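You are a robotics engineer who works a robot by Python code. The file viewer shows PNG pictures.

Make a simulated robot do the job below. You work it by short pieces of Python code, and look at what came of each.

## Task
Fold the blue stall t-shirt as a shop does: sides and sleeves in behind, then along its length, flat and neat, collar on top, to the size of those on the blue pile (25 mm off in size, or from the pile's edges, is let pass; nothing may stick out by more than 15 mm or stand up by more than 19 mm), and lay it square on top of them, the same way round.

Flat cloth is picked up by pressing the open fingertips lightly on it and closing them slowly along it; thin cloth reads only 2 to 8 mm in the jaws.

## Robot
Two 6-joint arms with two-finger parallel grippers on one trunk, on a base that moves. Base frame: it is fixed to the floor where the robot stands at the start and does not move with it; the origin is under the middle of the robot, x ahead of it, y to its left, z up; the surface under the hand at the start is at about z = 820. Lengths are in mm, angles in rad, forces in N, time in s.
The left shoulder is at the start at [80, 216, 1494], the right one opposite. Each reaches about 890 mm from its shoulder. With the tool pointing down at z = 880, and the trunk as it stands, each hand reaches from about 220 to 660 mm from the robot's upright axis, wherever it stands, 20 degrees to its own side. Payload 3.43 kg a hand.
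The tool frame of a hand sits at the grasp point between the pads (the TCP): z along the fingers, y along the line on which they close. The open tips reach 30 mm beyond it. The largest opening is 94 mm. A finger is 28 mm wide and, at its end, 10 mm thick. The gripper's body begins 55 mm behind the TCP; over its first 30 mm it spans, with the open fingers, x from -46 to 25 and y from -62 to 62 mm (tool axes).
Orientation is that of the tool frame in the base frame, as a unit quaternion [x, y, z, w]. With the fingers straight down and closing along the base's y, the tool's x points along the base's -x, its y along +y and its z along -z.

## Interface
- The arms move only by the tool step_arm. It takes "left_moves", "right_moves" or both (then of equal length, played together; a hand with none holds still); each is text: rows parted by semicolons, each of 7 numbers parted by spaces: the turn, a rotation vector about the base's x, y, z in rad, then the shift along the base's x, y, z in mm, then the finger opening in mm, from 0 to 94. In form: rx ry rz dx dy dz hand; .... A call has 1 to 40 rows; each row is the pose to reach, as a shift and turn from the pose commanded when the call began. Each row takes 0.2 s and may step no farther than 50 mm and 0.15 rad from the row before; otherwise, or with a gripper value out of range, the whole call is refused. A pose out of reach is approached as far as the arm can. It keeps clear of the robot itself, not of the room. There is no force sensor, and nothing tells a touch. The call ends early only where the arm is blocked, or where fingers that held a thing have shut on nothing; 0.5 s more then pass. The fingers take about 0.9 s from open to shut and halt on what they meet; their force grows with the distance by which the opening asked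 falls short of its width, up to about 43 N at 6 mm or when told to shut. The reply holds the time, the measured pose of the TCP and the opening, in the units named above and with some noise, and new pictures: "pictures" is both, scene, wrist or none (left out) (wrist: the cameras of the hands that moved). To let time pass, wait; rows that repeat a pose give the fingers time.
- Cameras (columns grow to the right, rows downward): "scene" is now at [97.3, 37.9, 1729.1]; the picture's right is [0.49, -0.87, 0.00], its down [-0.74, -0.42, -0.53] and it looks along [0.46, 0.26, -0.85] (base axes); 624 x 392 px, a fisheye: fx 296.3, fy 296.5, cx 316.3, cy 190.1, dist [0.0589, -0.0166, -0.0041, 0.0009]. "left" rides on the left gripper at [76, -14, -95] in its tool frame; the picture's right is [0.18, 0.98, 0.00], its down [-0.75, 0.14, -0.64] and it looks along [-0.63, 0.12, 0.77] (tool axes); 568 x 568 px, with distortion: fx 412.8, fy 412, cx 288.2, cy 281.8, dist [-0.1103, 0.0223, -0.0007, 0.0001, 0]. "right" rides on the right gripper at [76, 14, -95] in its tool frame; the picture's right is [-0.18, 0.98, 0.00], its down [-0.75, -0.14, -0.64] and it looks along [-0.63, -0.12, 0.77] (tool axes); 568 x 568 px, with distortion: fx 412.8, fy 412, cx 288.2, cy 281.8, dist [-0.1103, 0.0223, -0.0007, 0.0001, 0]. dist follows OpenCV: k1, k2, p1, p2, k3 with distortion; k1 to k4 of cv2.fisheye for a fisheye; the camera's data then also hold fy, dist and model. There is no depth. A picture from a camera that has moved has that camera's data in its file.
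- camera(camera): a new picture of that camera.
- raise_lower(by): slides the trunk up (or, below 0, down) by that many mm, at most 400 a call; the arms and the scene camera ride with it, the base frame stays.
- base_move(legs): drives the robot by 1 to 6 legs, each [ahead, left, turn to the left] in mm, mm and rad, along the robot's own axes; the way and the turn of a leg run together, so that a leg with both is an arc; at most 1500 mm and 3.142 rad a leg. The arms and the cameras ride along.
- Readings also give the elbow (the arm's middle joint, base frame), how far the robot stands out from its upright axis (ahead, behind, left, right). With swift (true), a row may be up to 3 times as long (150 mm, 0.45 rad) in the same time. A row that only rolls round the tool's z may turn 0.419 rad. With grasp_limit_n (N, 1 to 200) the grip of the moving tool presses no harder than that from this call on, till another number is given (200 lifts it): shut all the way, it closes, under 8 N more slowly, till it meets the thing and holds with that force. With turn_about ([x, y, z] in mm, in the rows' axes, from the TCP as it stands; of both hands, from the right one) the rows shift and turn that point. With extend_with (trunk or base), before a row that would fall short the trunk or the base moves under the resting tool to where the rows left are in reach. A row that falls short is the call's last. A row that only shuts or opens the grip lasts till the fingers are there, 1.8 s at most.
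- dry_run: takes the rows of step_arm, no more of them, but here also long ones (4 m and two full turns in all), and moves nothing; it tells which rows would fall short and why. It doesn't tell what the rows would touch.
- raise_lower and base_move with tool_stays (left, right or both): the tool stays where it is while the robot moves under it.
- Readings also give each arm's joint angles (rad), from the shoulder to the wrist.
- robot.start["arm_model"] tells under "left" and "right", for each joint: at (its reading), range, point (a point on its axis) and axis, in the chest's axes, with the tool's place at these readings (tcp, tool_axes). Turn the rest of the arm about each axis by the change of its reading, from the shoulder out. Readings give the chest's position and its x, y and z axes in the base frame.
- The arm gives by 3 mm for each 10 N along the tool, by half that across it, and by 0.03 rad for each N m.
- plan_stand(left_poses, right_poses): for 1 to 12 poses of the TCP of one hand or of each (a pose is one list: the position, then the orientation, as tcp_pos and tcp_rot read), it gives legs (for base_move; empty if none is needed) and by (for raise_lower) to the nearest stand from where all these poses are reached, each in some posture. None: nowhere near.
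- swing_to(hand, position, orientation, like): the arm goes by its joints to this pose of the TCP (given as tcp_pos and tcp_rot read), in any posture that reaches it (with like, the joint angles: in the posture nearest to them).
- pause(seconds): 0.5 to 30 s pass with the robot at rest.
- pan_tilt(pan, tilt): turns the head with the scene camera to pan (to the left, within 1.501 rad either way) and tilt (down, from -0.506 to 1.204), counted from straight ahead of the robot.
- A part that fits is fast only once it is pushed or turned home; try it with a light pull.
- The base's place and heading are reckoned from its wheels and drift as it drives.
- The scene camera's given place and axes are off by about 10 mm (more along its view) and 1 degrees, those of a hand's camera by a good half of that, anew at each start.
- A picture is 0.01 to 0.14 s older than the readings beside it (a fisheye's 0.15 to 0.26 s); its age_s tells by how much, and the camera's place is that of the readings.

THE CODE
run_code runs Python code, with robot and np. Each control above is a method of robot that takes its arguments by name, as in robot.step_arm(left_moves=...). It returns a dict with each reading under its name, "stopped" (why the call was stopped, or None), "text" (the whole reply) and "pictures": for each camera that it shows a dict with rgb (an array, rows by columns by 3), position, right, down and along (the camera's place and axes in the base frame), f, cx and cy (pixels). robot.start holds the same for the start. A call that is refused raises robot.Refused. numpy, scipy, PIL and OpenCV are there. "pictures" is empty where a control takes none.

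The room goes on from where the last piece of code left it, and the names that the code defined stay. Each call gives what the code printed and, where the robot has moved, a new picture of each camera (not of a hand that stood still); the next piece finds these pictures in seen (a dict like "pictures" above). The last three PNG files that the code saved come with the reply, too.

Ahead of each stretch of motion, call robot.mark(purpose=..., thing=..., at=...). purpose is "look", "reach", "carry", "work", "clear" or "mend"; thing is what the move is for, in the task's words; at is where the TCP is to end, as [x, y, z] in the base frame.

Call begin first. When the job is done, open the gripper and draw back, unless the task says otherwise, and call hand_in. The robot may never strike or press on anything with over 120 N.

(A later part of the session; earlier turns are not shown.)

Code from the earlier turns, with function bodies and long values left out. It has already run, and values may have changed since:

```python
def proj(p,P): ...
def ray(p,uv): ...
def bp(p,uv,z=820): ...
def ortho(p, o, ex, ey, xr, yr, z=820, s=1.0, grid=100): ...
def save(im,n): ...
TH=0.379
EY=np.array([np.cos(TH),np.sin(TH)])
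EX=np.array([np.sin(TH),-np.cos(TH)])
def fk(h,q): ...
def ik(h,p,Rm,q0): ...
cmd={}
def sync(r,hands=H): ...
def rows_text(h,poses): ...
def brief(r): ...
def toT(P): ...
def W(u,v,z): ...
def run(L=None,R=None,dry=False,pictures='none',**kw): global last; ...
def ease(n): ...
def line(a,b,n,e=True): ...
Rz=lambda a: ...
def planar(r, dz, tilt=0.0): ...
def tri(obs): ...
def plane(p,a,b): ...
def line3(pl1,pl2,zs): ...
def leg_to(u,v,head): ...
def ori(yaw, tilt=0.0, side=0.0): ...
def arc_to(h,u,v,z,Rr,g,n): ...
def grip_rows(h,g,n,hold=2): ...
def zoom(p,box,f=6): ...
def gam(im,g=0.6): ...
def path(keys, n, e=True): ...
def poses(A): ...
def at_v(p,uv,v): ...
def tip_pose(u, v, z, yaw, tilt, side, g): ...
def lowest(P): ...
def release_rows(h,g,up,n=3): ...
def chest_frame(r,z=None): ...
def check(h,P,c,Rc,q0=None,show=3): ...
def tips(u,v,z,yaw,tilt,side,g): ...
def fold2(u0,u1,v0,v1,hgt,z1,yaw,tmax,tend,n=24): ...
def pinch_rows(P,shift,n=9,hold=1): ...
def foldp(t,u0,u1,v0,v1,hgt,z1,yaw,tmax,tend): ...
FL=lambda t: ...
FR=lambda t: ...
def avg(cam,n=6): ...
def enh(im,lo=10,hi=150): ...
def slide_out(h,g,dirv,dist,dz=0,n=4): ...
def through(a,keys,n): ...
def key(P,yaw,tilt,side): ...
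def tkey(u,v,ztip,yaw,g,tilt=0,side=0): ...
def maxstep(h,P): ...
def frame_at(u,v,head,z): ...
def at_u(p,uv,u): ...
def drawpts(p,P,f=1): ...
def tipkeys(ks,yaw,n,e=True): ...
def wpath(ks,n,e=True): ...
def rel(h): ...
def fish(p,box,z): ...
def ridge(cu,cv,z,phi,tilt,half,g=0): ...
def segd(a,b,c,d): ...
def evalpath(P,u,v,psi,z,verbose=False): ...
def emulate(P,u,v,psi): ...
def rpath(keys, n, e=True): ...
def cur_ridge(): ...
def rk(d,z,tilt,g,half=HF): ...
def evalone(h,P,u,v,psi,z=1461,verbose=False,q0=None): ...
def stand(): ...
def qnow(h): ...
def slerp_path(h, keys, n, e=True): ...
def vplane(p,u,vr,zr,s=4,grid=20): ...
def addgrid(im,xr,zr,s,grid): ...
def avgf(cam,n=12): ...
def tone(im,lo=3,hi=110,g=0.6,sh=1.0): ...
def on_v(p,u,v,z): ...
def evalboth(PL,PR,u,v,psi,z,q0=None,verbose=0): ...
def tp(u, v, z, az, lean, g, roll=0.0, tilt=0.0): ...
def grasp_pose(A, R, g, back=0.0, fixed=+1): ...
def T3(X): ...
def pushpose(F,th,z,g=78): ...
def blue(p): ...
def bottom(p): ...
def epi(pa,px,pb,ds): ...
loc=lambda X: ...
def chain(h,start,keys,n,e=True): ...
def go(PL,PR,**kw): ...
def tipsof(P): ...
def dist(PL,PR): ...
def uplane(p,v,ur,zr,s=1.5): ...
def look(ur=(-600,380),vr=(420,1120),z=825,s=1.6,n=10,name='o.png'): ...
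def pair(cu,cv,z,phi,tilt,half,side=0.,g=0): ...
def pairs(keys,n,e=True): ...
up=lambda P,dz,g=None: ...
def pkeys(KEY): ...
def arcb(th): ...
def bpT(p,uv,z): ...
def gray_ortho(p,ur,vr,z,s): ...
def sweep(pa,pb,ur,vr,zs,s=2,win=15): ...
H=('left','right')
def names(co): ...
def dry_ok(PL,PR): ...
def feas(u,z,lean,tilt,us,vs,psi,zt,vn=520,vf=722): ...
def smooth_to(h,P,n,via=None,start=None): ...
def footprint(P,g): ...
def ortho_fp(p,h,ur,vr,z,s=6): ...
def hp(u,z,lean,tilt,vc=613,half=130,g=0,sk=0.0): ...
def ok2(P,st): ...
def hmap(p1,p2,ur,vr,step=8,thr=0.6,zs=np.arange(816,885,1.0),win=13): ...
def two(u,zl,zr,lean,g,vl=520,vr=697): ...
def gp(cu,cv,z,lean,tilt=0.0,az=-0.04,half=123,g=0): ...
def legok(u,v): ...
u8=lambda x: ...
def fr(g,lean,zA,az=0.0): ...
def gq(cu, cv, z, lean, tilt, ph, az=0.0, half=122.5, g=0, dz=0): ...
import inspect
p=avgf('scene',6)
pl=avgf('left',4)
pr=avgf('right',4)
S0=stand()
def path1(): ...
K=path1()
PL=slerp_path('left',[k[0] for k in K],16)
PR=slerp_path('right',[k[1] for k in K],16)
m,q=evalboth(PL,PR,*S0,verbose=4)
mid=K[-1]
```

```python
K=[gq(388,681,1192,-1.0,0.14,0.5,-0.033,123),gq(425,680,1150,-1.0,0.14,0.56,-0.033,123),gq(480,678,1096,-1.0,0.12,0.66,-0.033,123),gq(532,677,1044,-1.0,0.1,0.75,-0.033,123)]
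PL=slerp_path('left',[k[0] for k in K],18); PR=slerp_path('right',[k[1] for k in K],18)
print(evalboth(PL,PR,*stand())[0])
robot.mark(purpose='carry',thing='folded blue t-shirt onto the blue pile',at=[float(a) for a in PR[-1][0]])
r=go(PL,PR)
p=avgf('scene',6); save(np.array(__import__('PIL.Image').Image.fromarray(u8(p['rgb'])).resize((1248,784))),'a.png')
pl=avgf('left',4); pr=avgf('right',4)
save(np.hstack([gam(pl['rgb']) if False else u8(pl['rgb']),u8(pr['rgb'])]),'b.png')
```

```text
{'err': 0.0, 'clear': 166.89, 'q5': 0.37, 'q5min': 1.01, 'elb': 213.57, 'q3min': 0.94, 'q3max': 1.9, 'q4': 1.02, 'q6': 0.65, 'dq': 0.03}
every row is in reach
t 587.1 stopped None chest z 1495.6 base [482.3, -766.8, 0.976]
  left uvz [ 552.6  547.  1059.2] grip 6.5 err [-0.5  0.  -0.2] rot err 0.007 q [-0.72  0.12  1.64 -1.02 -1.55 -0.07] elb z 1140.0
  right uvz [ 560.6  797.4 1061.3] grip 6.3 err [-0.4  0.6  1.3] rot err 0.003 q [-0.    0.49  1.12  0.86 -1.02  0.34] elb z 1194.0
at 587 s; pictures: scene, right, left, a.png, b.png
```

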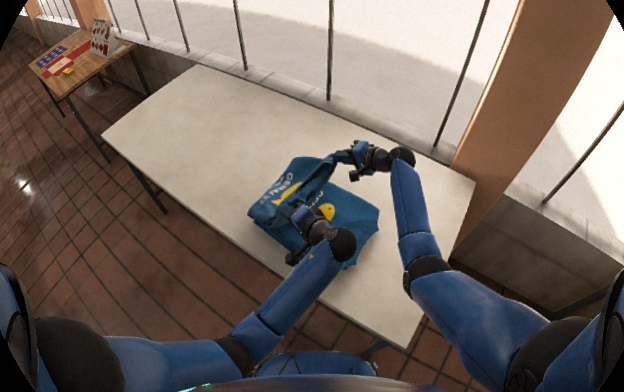

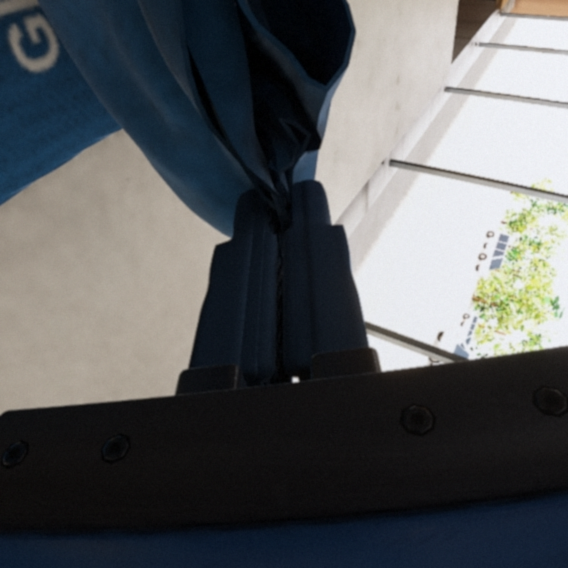

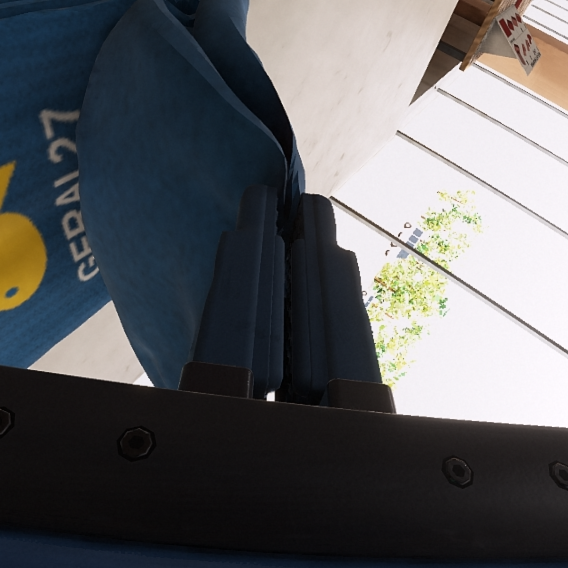

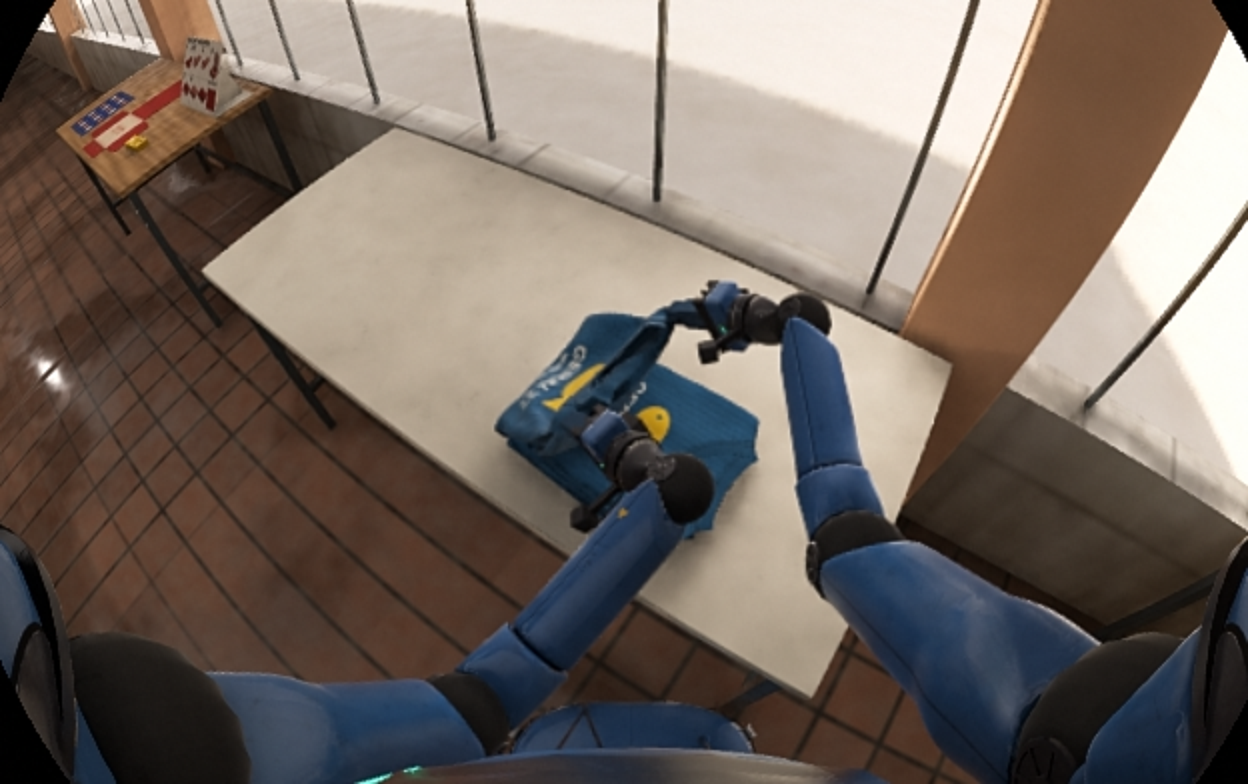

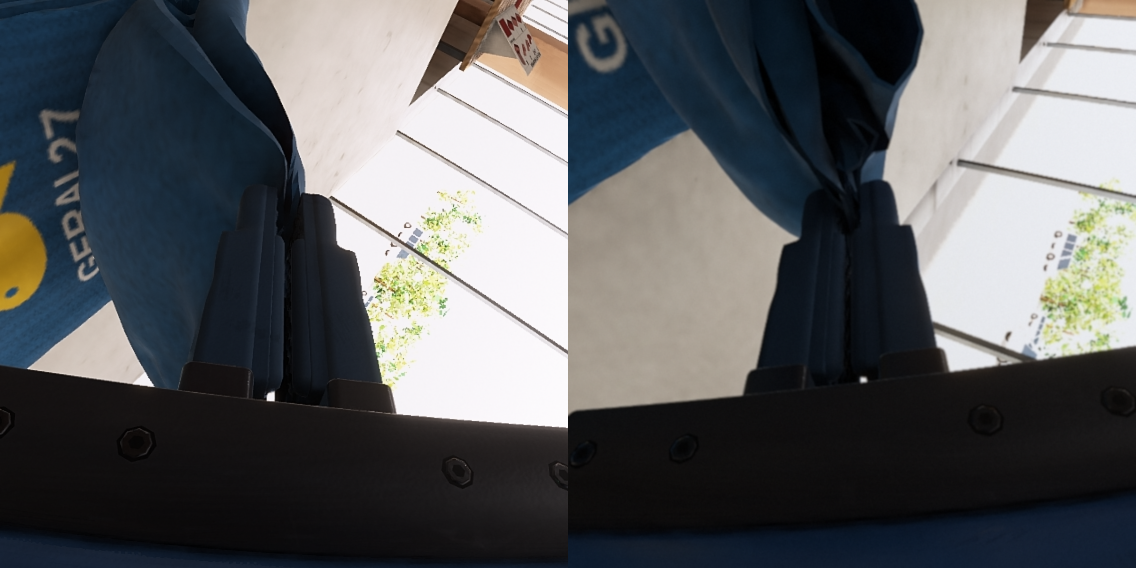

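```python
p=avgf('scene',12)
ur=(280,800); vr=(480,900)
save(addgrid(tone(ortho(p,(0,0),EX,EY,ur,vr,z=890,s=2.5,grid=0),lo=10,hi=190,g=0.7,sh=0.8),ur,vr,2.5,50),'o.png')
save(tone(zoom(p,(230,130,400,290),6),lo=10,hi=190,g=0.7,sh=0.8),'z.png')
```

```text
at 587 s; pictures: o.png, z.png
```

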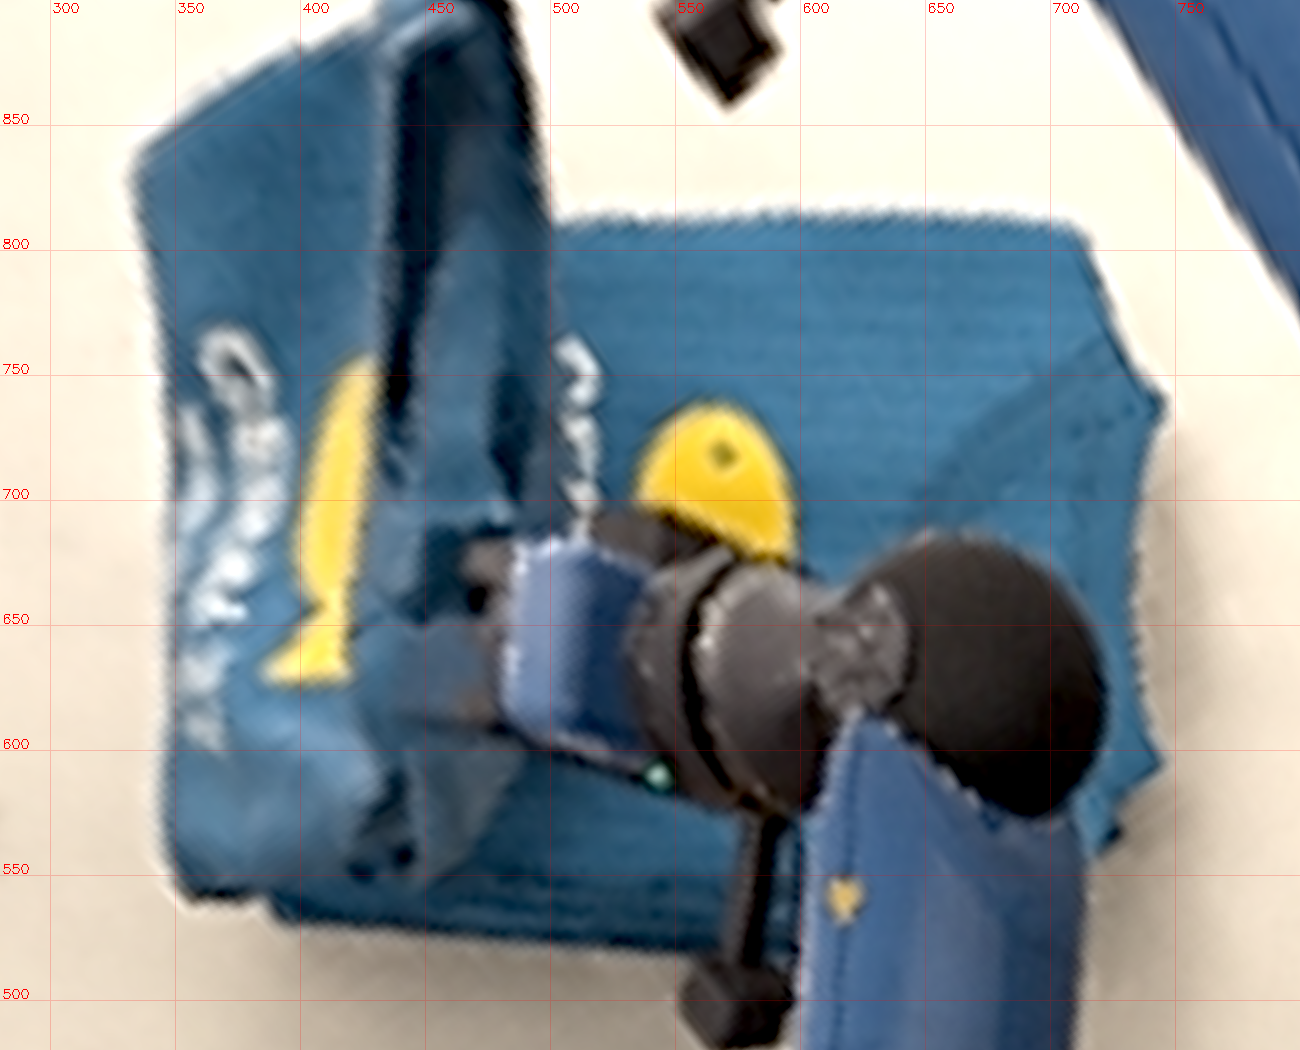

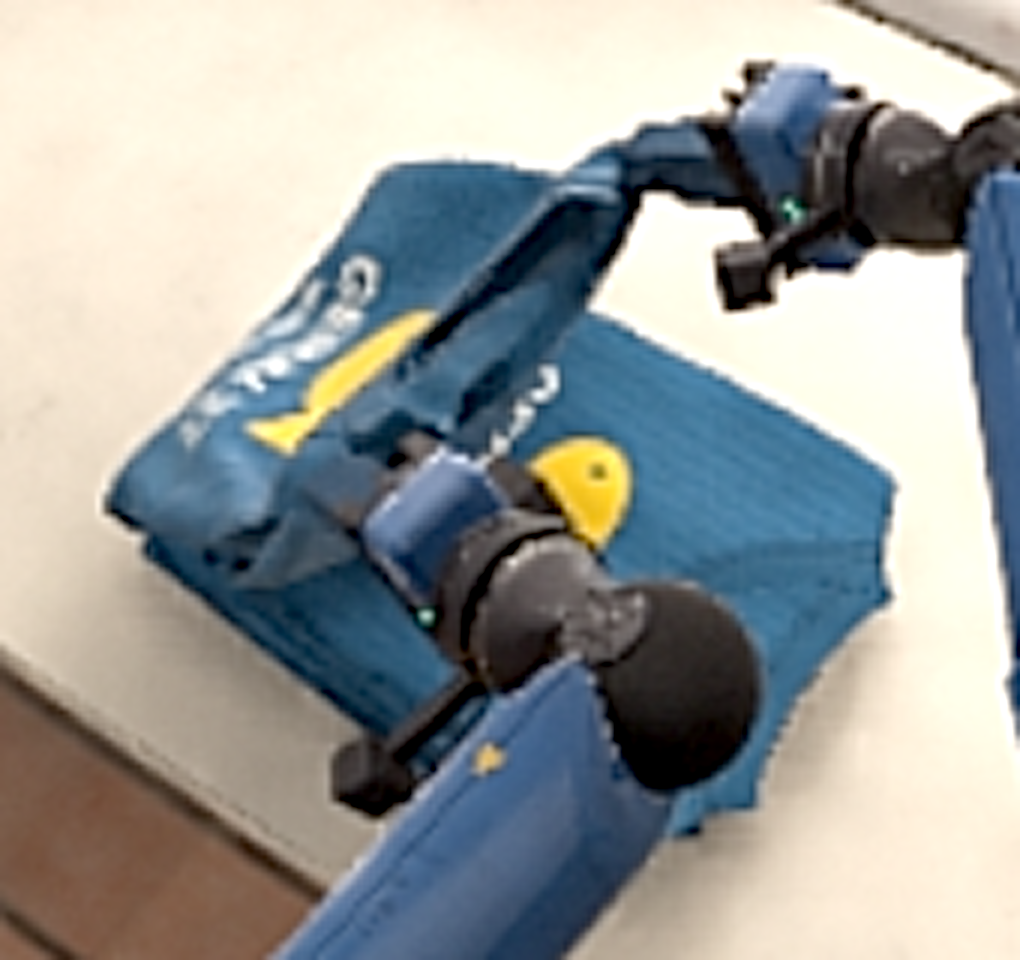

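```python
P=(cmd['left'],cmd['right']); S=stand()
for st in [S,(S[0],S[1],S[2],1450),(S[0],S[1],S[2],1400),(950,170,0.63,1400),(1010,176,0.66,1400),(1085,185,0.7,1400),(1085,185,0.7,1450)]:
    print(np.round(st,2),ok2(P,st))
for ln in (-1.0,-1.15):
    a=ok2(gq(672,673,893,ln,0.08,1,-0.035,123),(1085,185,0.7,1400)); b=ok2(gq(725,671,905,ln,0.08,1,-0.035,123),(1085,185,0.7,1400)); print(a,b)
print(leg_to(1085,185,TH+0.7))
```

```text
[8.9083e+02 1.6436e+02 6.0000e-01 1.4956e+03] (True, {'err': 0.0, 'clear': 166.74, 'q5': 0.44, 'q5min': 1.03, 'elb': 213.49, 'q3min': 1.14, 'q3max': 1.65, 'q4': 1.02, 'q6': 0.34, 'dq': 0.0})
[8.9083e+02 1.6436e+02 6.0000e-01 1.4500e+03] (True, {'err': 0.0, 'clear': 166.0, 'q5': 0.37, 'q5min': 1.13, 'elb': 213.37, 'q3min': 1.28, 'q3max': 1.77, 'q4': 1.02, 'q6': 0.46, 'dq': 0.0})
[8.9083e+02 1.6436e+02 6.0000e-01 1.4000e+03] (True, {'err': 0.0, 'clear': 171.62, 'q5': 0.29, 'q5min': 1.23, 'elb': 213.77, 'q3min': 1.41, 'q3max': 1.88, 'q4': 1.04, 'q6': 0.57, 'dq': 0.0})
[9.5e+02 1.7e+02 6.3e-01 1.4e+03] (True, {'err': 0.0, 'clear': 187.66, 'q5': 0.4, 'q5min': 1.14, 'elb': 225.34, 'q3min': 1.29, 'q3max': 1.89, 'q4': 0.97, 'q6': 0.61, 'dq': 0.0})
[1.01e+03 1.76e+02 6.60e-01 1.40e+03] (True, {'err': 0.0, 'clear': 202.86, 'q5': 0.52, 'q5min': 1.03, 'elb': 238.79, 'q3min': 1.12, 'q3max': 1.87, 'q4': 0.9, 'q6': 0.62, 'dq': 0.0})
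[1.085e+03 1.850e+02 7.000e-01 1.400e+03] (True, {'err': 0.0, 'clear': 219.54, 'q5': 0.65, 'q5min': 0.87, 'elb': 260.43, 'q3min': 0.83, 'q3max': 1.8, 'q4': 0.8, 'q6': 0.61, 'dq': 0.0})
[1.085e+03 1.850e+02 7.000e-01 1.450e+03] (True, {'err': 0.0, 'clear': 223.73, 'q5': 0.75, 'q5min': 0.72, 'elb': 254.68, 'q3min': 0.59, 'q3max': 1.69, 'q4': 0.83, 'q6': 0.45, 'dq': 0.0})
(True, {'err': 0.0, 'clear': 199.27, 'q5': 0.68, 'q5min': 0.86, 'elb': 218.05, 'q3min': 0.96, 'q3max': 1.52, 'q4': 0.99, 'q6': 0.26, 'dq': 0.0}) (True, {'err': 0.0, 'clear': 176.98, 'q5': 0.54, 'q5min': 0.99, 'elb': 208.78, 'q3min': 1.2, 'q3max': 1.56, 'q4': 1.01, 'q6': 0.31, 'dq': 0.0})
(True, {'err': 0.0, 'clear': 203.42, 'q5': 0.69, 'q5min': 0.81, 'elb': 215.01, 'q3min': 0.86, 'q3max': 1.41, 'q4': 1.21, 'q6': 0.05, 'dq': 0.0}) (False, {'err': 0.0, 'clear': 177.69, 'q5': 0.55, 'q5min': 0.94, 'elb': 205.2, 'q3min': 1.12, 'q3max': 1.44, 'q4': 1.17, 'q6': 0.09, 'dq': 0.0})
[-100.9, -167.3, 0.103]
at 587 s; pictures: none, as the robot has not moved
```

```python
robot.mark(purpose='carry',thing='folded blue t-shirt onto the blue pile',at=[float(a) for a in cmd['right'][0]])
P0={h:cmd[h] for h in H}
r=robot.raise_lower(by=-95,tool_stays='both'); last=r; brief(r); print(r['stopped'])
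r=robot.base_move(legs=[leg_to(1085,185,TH+0.7)],tool_stays='both'); last=r; brief(r); print(r['stopped']); print(r['text'][:300])
sync(r); print(stand())
for h in H: print(h,T3(tipsof(cmd[h])),T3(tipsof(P0[h])))
```

```text
t 589.3 stopped None chest z 1400.3 base [482.3, -766.8, 0.976]
  left uvz [ 552.5  547.1 1059.7] grip 6.5 err [-0.4  0.1  0.3] rot err 0.006 q [-0.72  0.18  1.88 -1.03 -1.7  -0.32] elb z 1050.0
  right uvz [ 560.8  797.2 1061.5] grip 6.3 err [-0.5  0.4  1.5] rot err 0.002 q [-0.    0.51  1.39  0.76 -1.22  0.57] elb z 1103.0
None
t 593.9 stopped None chest z 1400.7 base [575.1, -948.8, 1.08]
  left uvz [ 555.8  547.3 1059.2] grip 6.5 err [ 1.  -2.9 -0.2] rot err 0.004 q [-0.34  0.25  1.78 -0.79 -1.35 -0.57] elb z 1058.0
  right uvz [ 564.4  797.1 1061.7] grip 6.3 err [ 0.7 -3.   1.7] rot err 0.005 q [-0.17  0.85  0.78  0.7  -0.85  0.59] elb z 1189.0
None
t: 593.9
left_tcp_pos: [714.1, -313.9, 1059.2]
left_tcp_rot: [-0.12, 0.862, 0.492, 0.011]
left_grip_width: 6.5
left_joint angles: [-0.337, 0.246, 0.0, 1.782, -0.792, -1.346, -0.569]
left_elbow: [513.0, -693.0, 1058.0]
right_tcp_pos: [949.3, -229.4, 1061.7]
right_tcp_rot: [-0.176, 0.858, 0.48, -0.038
(np.float64(1094.2506753175774), np.float64(183.2400326539643), 0.7010000000000001, 1400.7)
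left [ 531.   554.  1043.7] [ 527.9  554.1 1044. ]
right [ 539.1  799.5 1045.6] [ 536.1  799.9 1044. ]
at 594 s; pictures: scene, right, left
```

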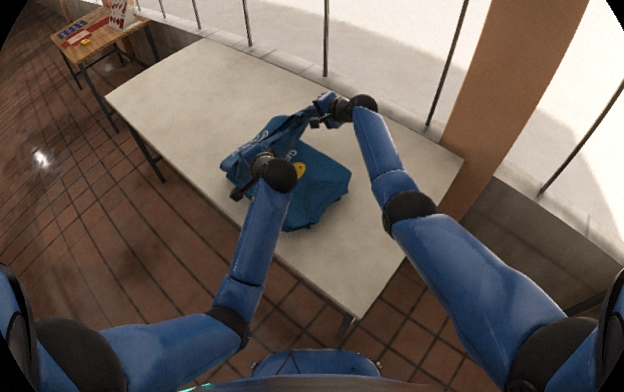

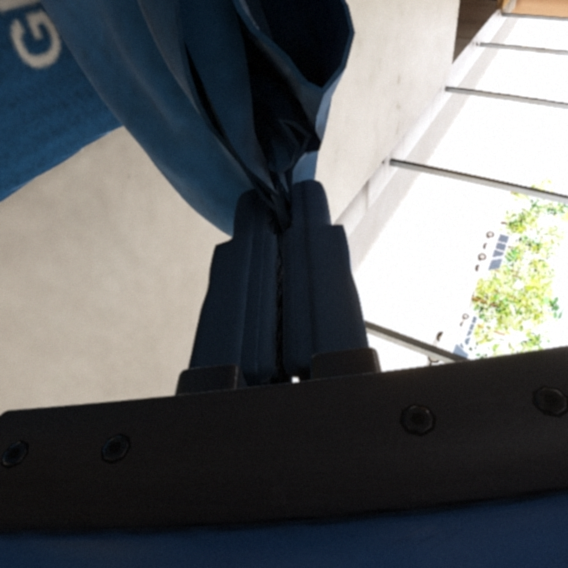

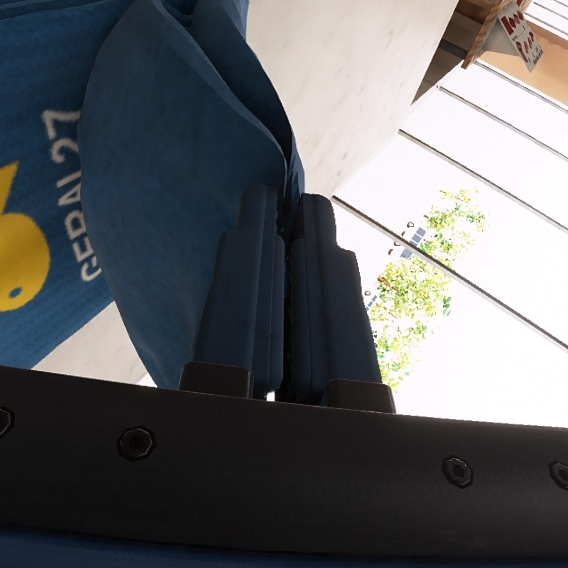

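```python
p=avgf('scene',14)
ur=(280,800); vr=(480,900)
save(addgrid(tone(ortho(p,(0,0),EX,EY,ur,vr,z=869,s=2.5,grid=0),lo=10,hi=190,g=0.7,sh=0.8),ur,vr,2.5,50),'o.png')
ur=(300,1100); vr=(380,1200)
save(addgrid(tone(ortho(p,(0,0),EX,EY,ur,vr,z=820.5,s=1.3,grid=0),lo=10,hi=220,g=0.8,sh=0.8),ur,vr,1.3,50),'o2.png')
pl=avgf('left',6); pr=avgf('right',6)
ur=(400,800); vr=(480,900)
save(np.hstack([addgrid(tone(ortho(q,(0,0),EX,EY,ur,vr,z=869,s=2,grid=0),lo=5,hi=190,g=0.7,sh=0.8),ur,vr,2,50) for q in (pl,pr)]),'o3.png')
```

```text
at 594 s; pictures: o.png, o2.png, o3.png
```

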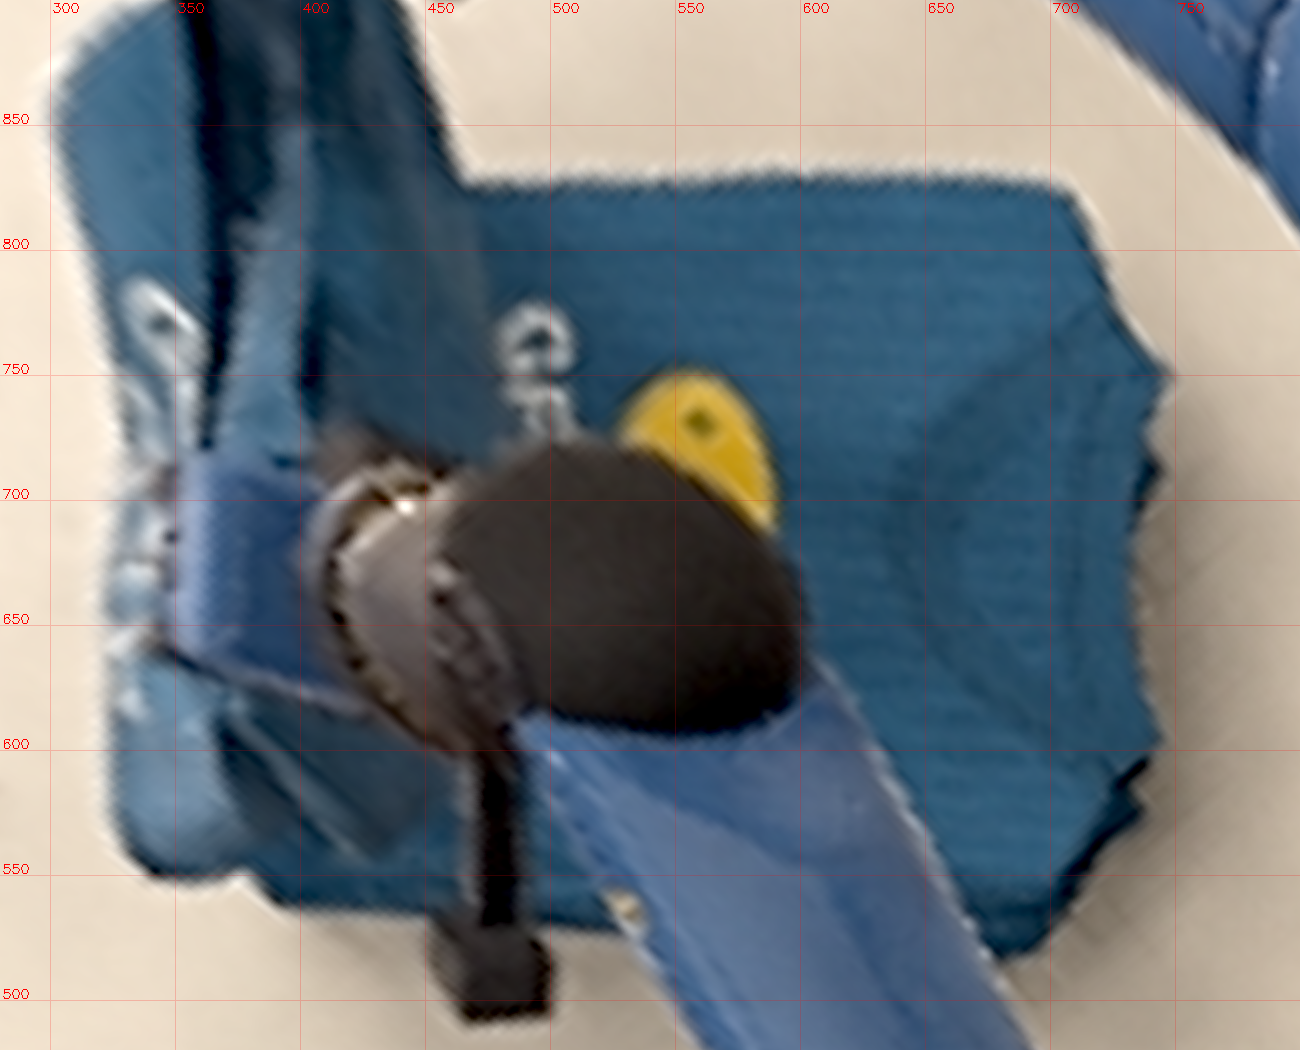

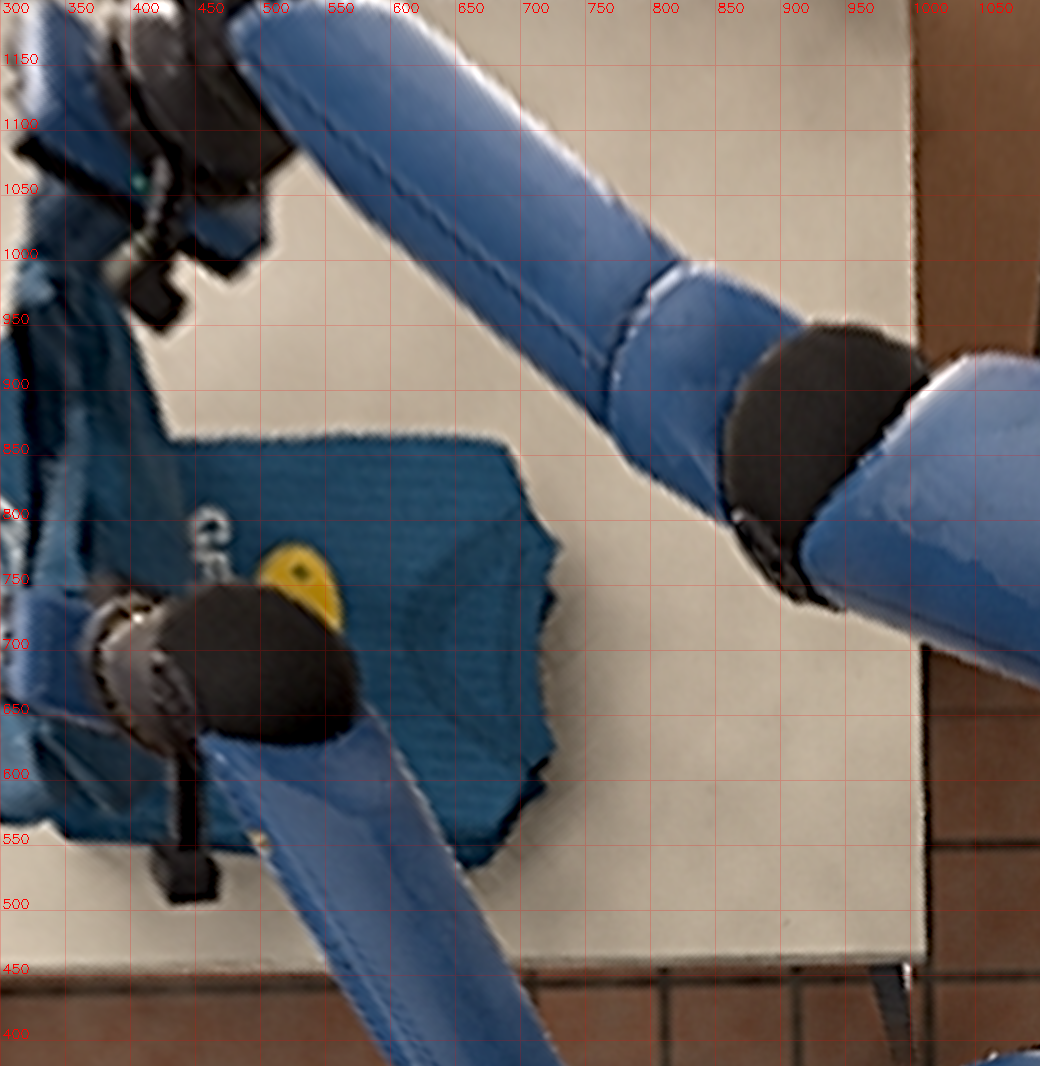

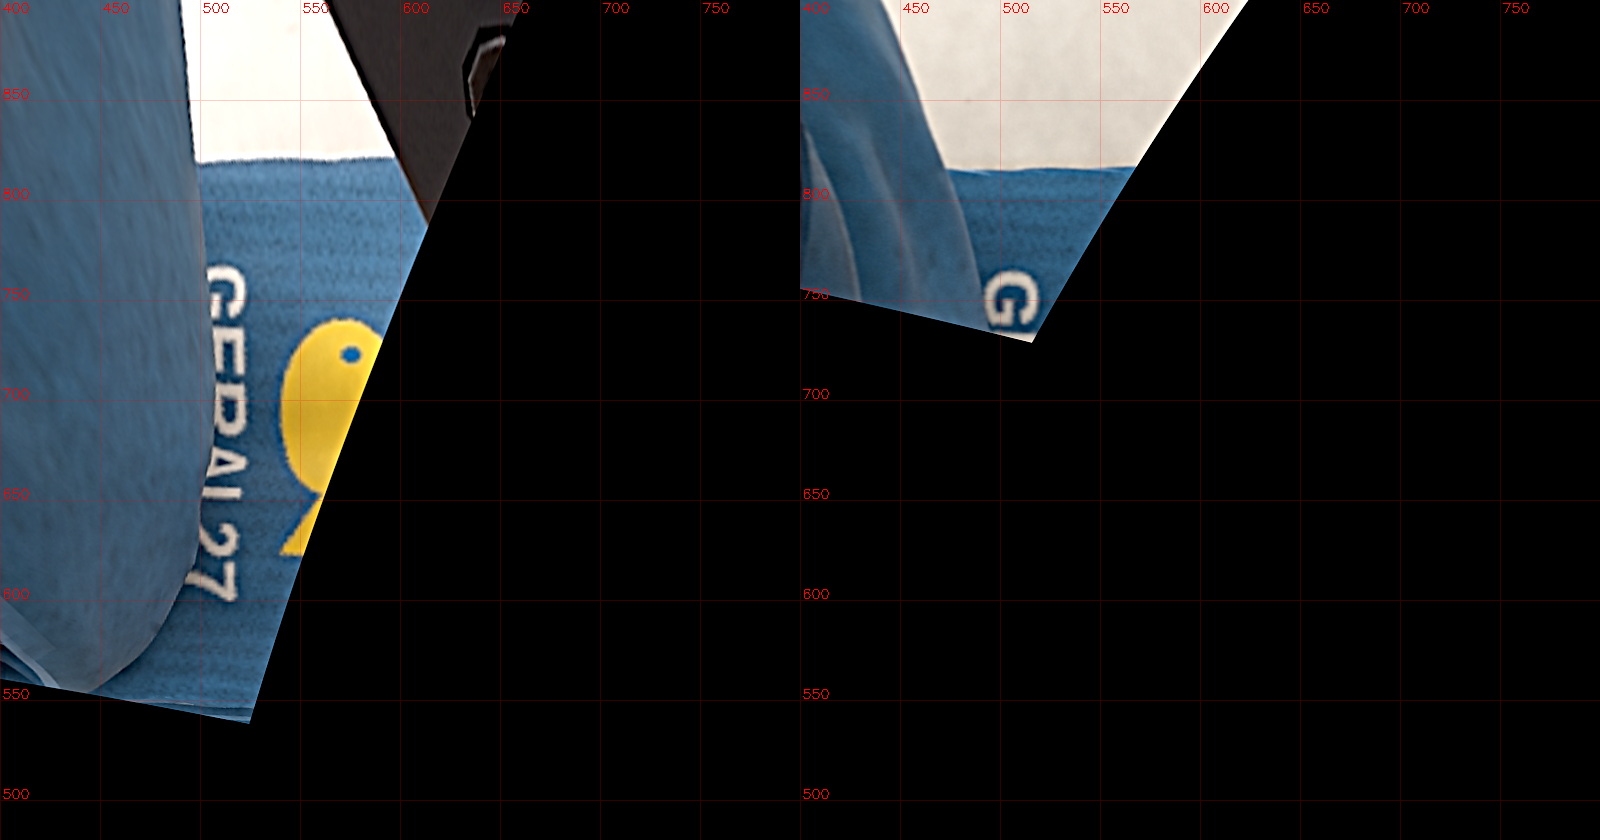

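```python
K=[gq(596,674.5,996,-1.03,0.09,0.85,-0.036,123),gq(648,672.5,944,-1.08,0.08,0.95,-0.038,123),gq(674,671,898,-1.12,0.06,1.0,-0.04,123)]
PL=slerp_path('left',[k[0] for k in K],15); PR=slerp_path('right',[k[1] for k in K],15)
print(evalboth(PL,PR,*stand())[0])
# lowest points of gripper body
for P in (PL[-1],PR[-1]):
    pts=[P[0]+P[1].apply([x,y,z]) for x in (-46,25) for y in (-62,62) for z in (-55,-85)]+[P[0]+P[1].apply([x,y,30]) for x in (-14,14) for y in (-13,13)]
    print(np.array([T3(q) for q in pts]).round(0).tolist())
```

```text
{'err': 0.0, 'clear': 202.54, 'q5': 0.66, 'q5min': 0.82, 'elb': 217.0, 'q3min': 0.81, 'q3max': 1.78, 'q4': 1.14, 'q6': 0.59, 'dq': 0.06}
[[781.0, 569.0, 880.0], [807.0, 562.0, 893.0], [728.0, 575.0, 993.0], [754.0, 568.0, 1005.0], [764.0, 500.0, 876.0], [790.0, 493.0, 889.0], [711.0, 506.0, 988.0], [737.0, 499.0, 1001.0], [678.0, 561.0, 887.0], [667.0, 562.0, 911.0], [671.0, 534.0, 885.0], [660.0, 535.0, 909.0]]
[[784.0, 837.0, 882.0], [811.0, 835.0, 895.0], [730.0, 832.0, 993.0], [757.0, 830.0, 1006.0], [781.0, 766.0, 878.0], [808.0, 764.0, 890.0], [727.0, 761.0, 989.0], [754.0, 760.0, 1002.0], [685.0, 808.0, 887.0], [674.0, 807.0, 910.0], [684.0, 780.0, 886.0], [673.0, 780.0, 909.0]]
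at 594 s; pictures: none, as the robot has not moved
```

```python
robot.mark(purpose='carry',thing='folded blue t-shirt onto the blue pile',at=[float(a) for a in PR[-1][0]])
r=go(PL,PR)
p=avgf('scene',12)
ur=(280,800); vr=(480,900)
save(addgrid(tone(ortho(p,(0,0),EX,EY,ur,vr,z=895,s=2.5,grid=0),lo=10,hi=190,g=0.7,sh=0.8),ur,vr,2.5,50),'o.png')
save(tone(zoom(p,(210,110,400,260),6),lo=10,hi=190,g=0.7,sh=0.8),'z.png')
pl=avgf('left',6); pr=avgf('right',6)
save(np.hstack([tone(q['rgb'],lo=3,hi=190,g=0.65,sh=0.5) for q in (pl,pr)]),'b.png')
```

```text
every row is in reach
t 598.2 stopped None chest z 1400.7 base [575.2, -948.9, 1.08]
  left uvz [694.5 541.1 910.7] grip 6.5 err [-0.1  0.8  0. ] rot err 0.004 q [-0.69  0.1   1.44 -1.13 -1.31 -0.02] elb z 1044.0
  right uvz [706.3 792.4 911.5] grip 6.3 err [ 0.5 -0.2  0.5] rot err 0.003 q [ 0.03  0.49  0.88  1.14 -0.82  0.09] elb z 1099.0
at 601 s; pictures: scene, right, left, o.png, z.png, b.png
```

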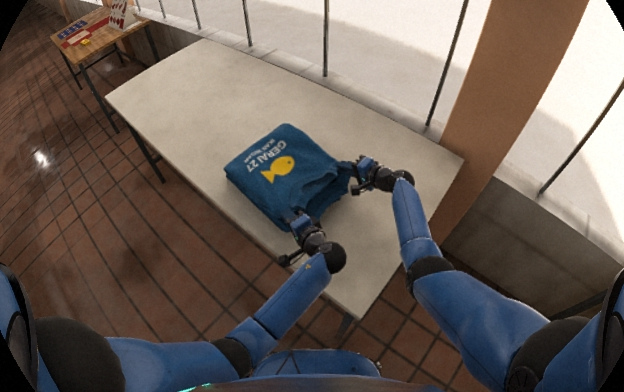

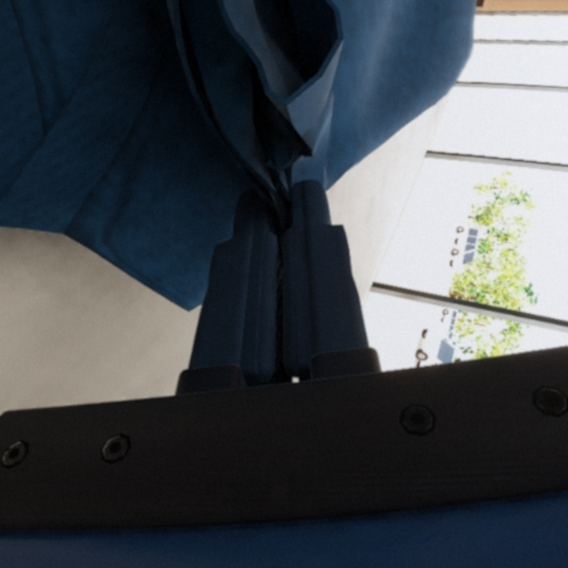

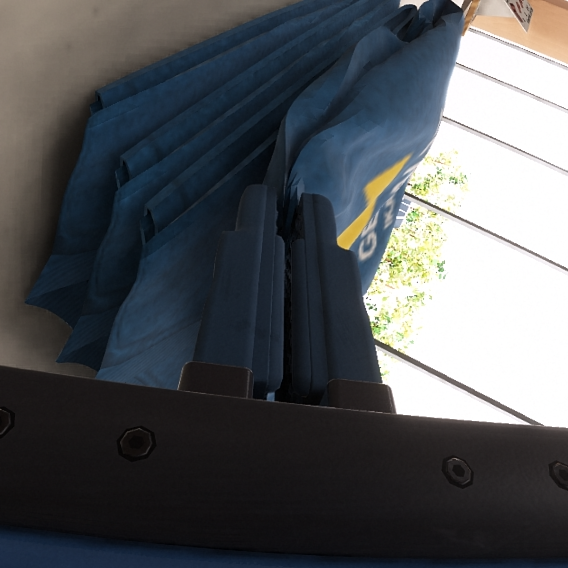

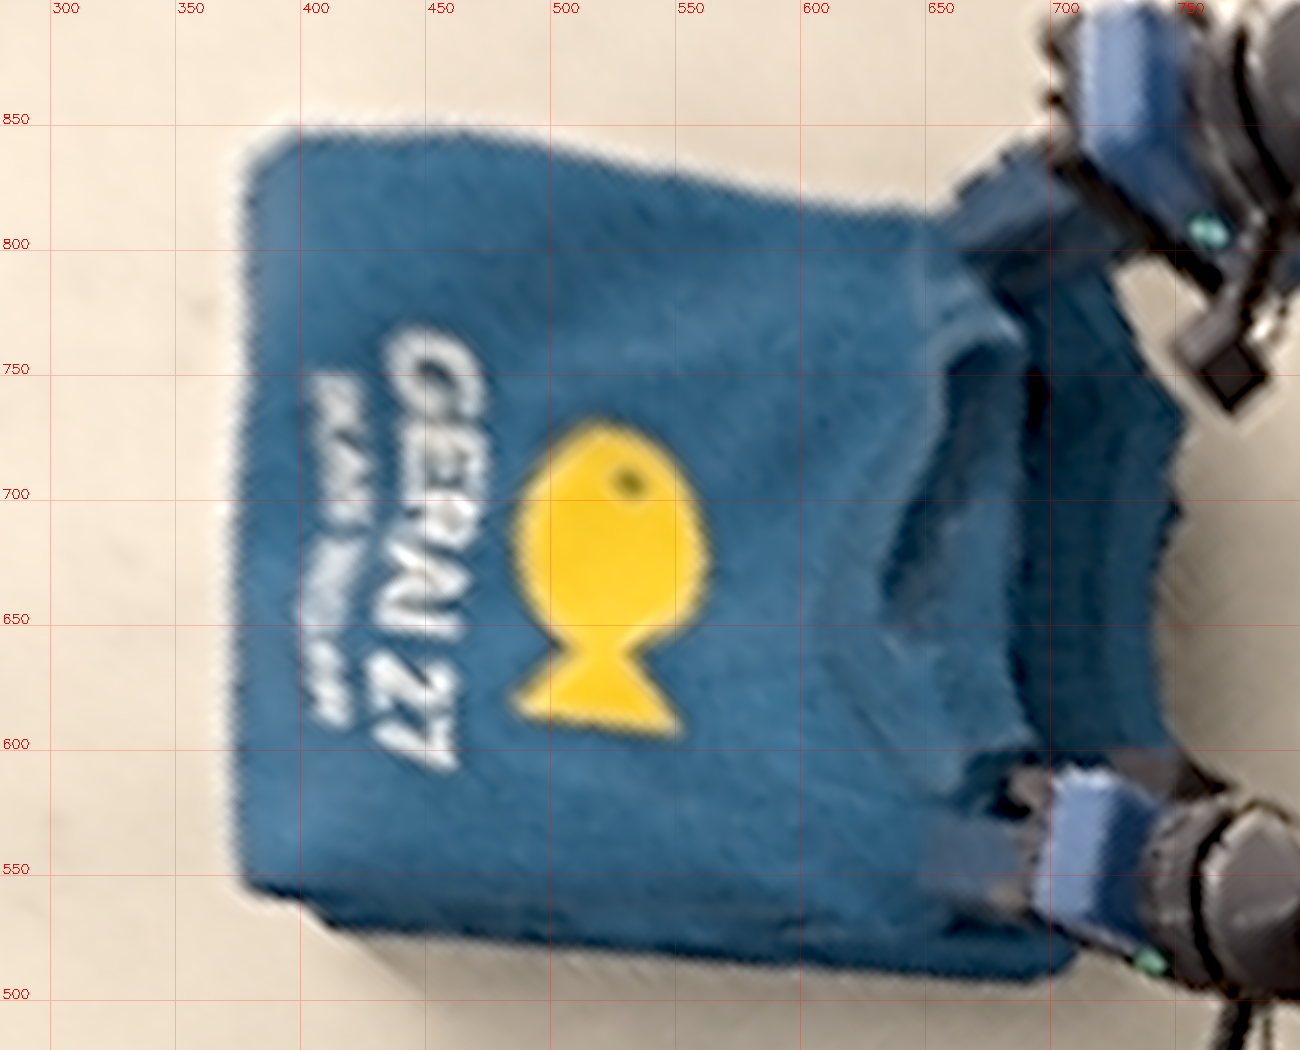

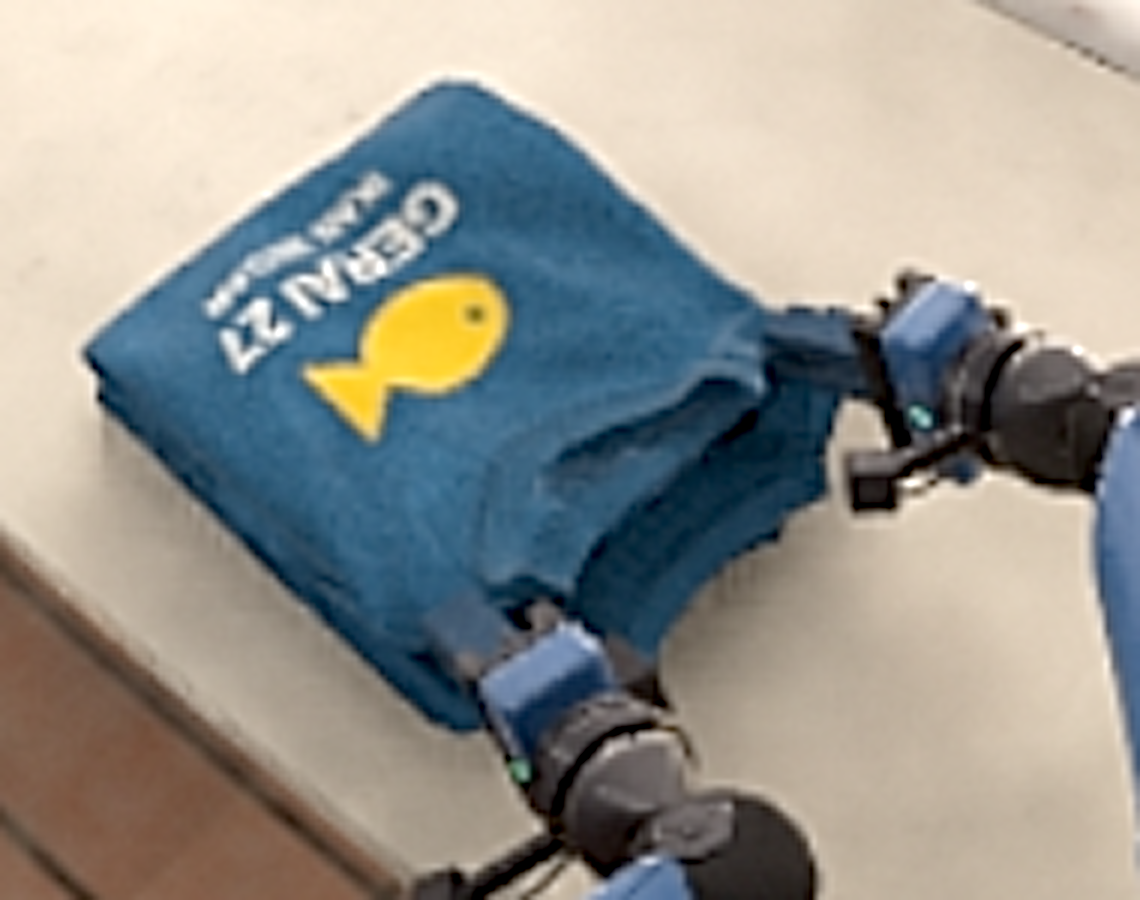

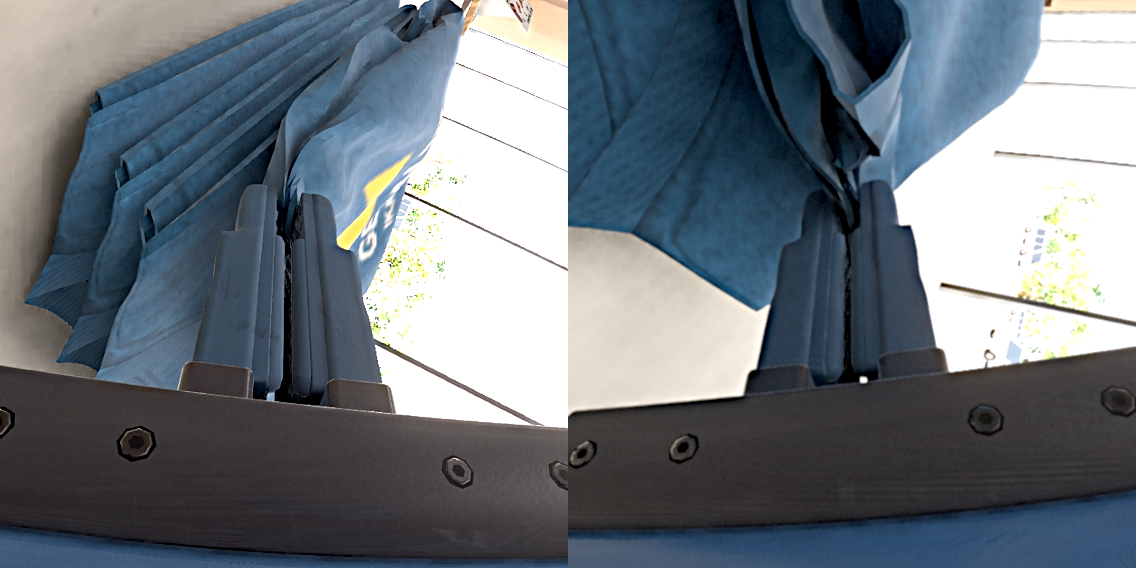

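```python
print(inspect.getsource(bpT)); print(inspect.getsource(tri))
print('left cam',T3(np.array(pl['position'])),'right cam',T3(np.array(pr['position'])))
for nm,px,zs in [('bot corner',(93,101),(826,830,834)),('mid corner',(119,167),(845,849,853)),('top corner',(147,217),(862,866,870)),('bot tip',(25,302),(830,835,840)),('mid tip',(57,362),(849,854,858))]:
    print(nm,[np.round(bpT(pl,*px,z),0).tolist() if False else np.round(toT(bp(pl,px[0],px[1],z)),0).tolist() for z in zs])
for nm,px,zs in [('far corner',(192,309),(862,866,870,875)),('far tip',(62,233),(866,870,875,880))]:
    print(nm,[np.round(toT(bp(pr,px[0],px[1],z)),0).tolist() for z in zs])
save(tone(zoom(pl,(0,0,480,400),2.8),lo=3,hi=150,g=0.65,sh=0.5),'l.png')
save(tone(zoom(pr,(0,0,480,330),2.8),lo=3,hi=120,g=0.6,sh=0.5),'r.png')
```

```text
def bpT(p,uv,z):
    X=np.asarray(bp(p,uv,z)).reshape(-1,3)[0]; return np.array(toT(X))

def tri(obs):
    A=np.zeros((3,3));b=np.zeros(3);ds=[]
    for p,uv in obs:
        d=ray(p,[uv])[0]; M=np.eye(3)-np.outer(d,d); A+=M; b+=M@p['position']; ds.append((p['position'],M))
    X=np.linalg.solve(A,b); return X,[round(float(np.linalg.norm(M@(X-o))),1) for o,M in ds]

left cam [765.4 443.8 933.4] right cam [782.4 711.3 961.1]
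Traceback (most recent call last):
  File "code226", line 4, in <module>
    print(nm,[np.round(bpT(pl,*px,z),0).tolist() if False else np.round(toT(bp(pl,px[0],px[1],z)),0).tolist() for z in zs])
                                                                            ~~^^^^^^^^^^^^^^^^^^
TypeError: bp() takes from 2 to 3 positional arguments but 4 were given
at 601 s; pictures: none, as the robot has not moved
```

```python
for nm,px,zs in [('bot corner',(93,101),(826,830,834)),('mid corner',(119,167),(845,849,853)),('top corner',(147,217),(862,866,870)),('bot tip',(25,302),(830,835,840)),('mid tip',(57,362),(849,854,858))]:
    print(nm,[np.round(bpT(pl,px,z),0).tolist() for z in zs])
for nm,px,zs in [('far corner',(192,309),(862,866,870,875)),('far tip',(62,233),(866,870,875,880))]:
    print(nm,[np.round(bpT(pr,px,z),0).tolist() for z in zs])
save(tone(zoom(pl,(0,0,480,400),2.8),lo=3,hi=150,g=0.65,sh=0.5),'l.png')
save(tone(zoom(pr,(0,0,480,330),2.8),lo=3,hi=120,g=0.6,sh=0.5),'r.png')
save(tone(zoom(p,(280,150,370,240),12),lo=5,hi=130,g=0.7,sh=0.8),'z.png')
```

```text
bot corner [[678.0, 523.0], [682.0, 520.0], [685.0, 517.0]]
mid corner [[690.0, 534.0], [693.0, 530.0], [697.0, 526.0]]
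top corner [[698.0, 541.0], [701.0, 536.0], [705.0, 530.0]]
bot tip [[733.0, 572.0], [734.0, 566.0], [736.0, 560.0]]
mid tip [[741.0, 584.0], [743.0, 576.0], [744.0, 569.0]]
far corner [[705.0, 826.0], [708.0, 821.0], [711.0, 817.0], [715.0, 811.0]]
far tip [[736.0, 763.0], [738.0, 761.0], [740.0, 758.0], [743.0, 755.0]]
at 601 s; pictures: l.png, r.png, z.png
```

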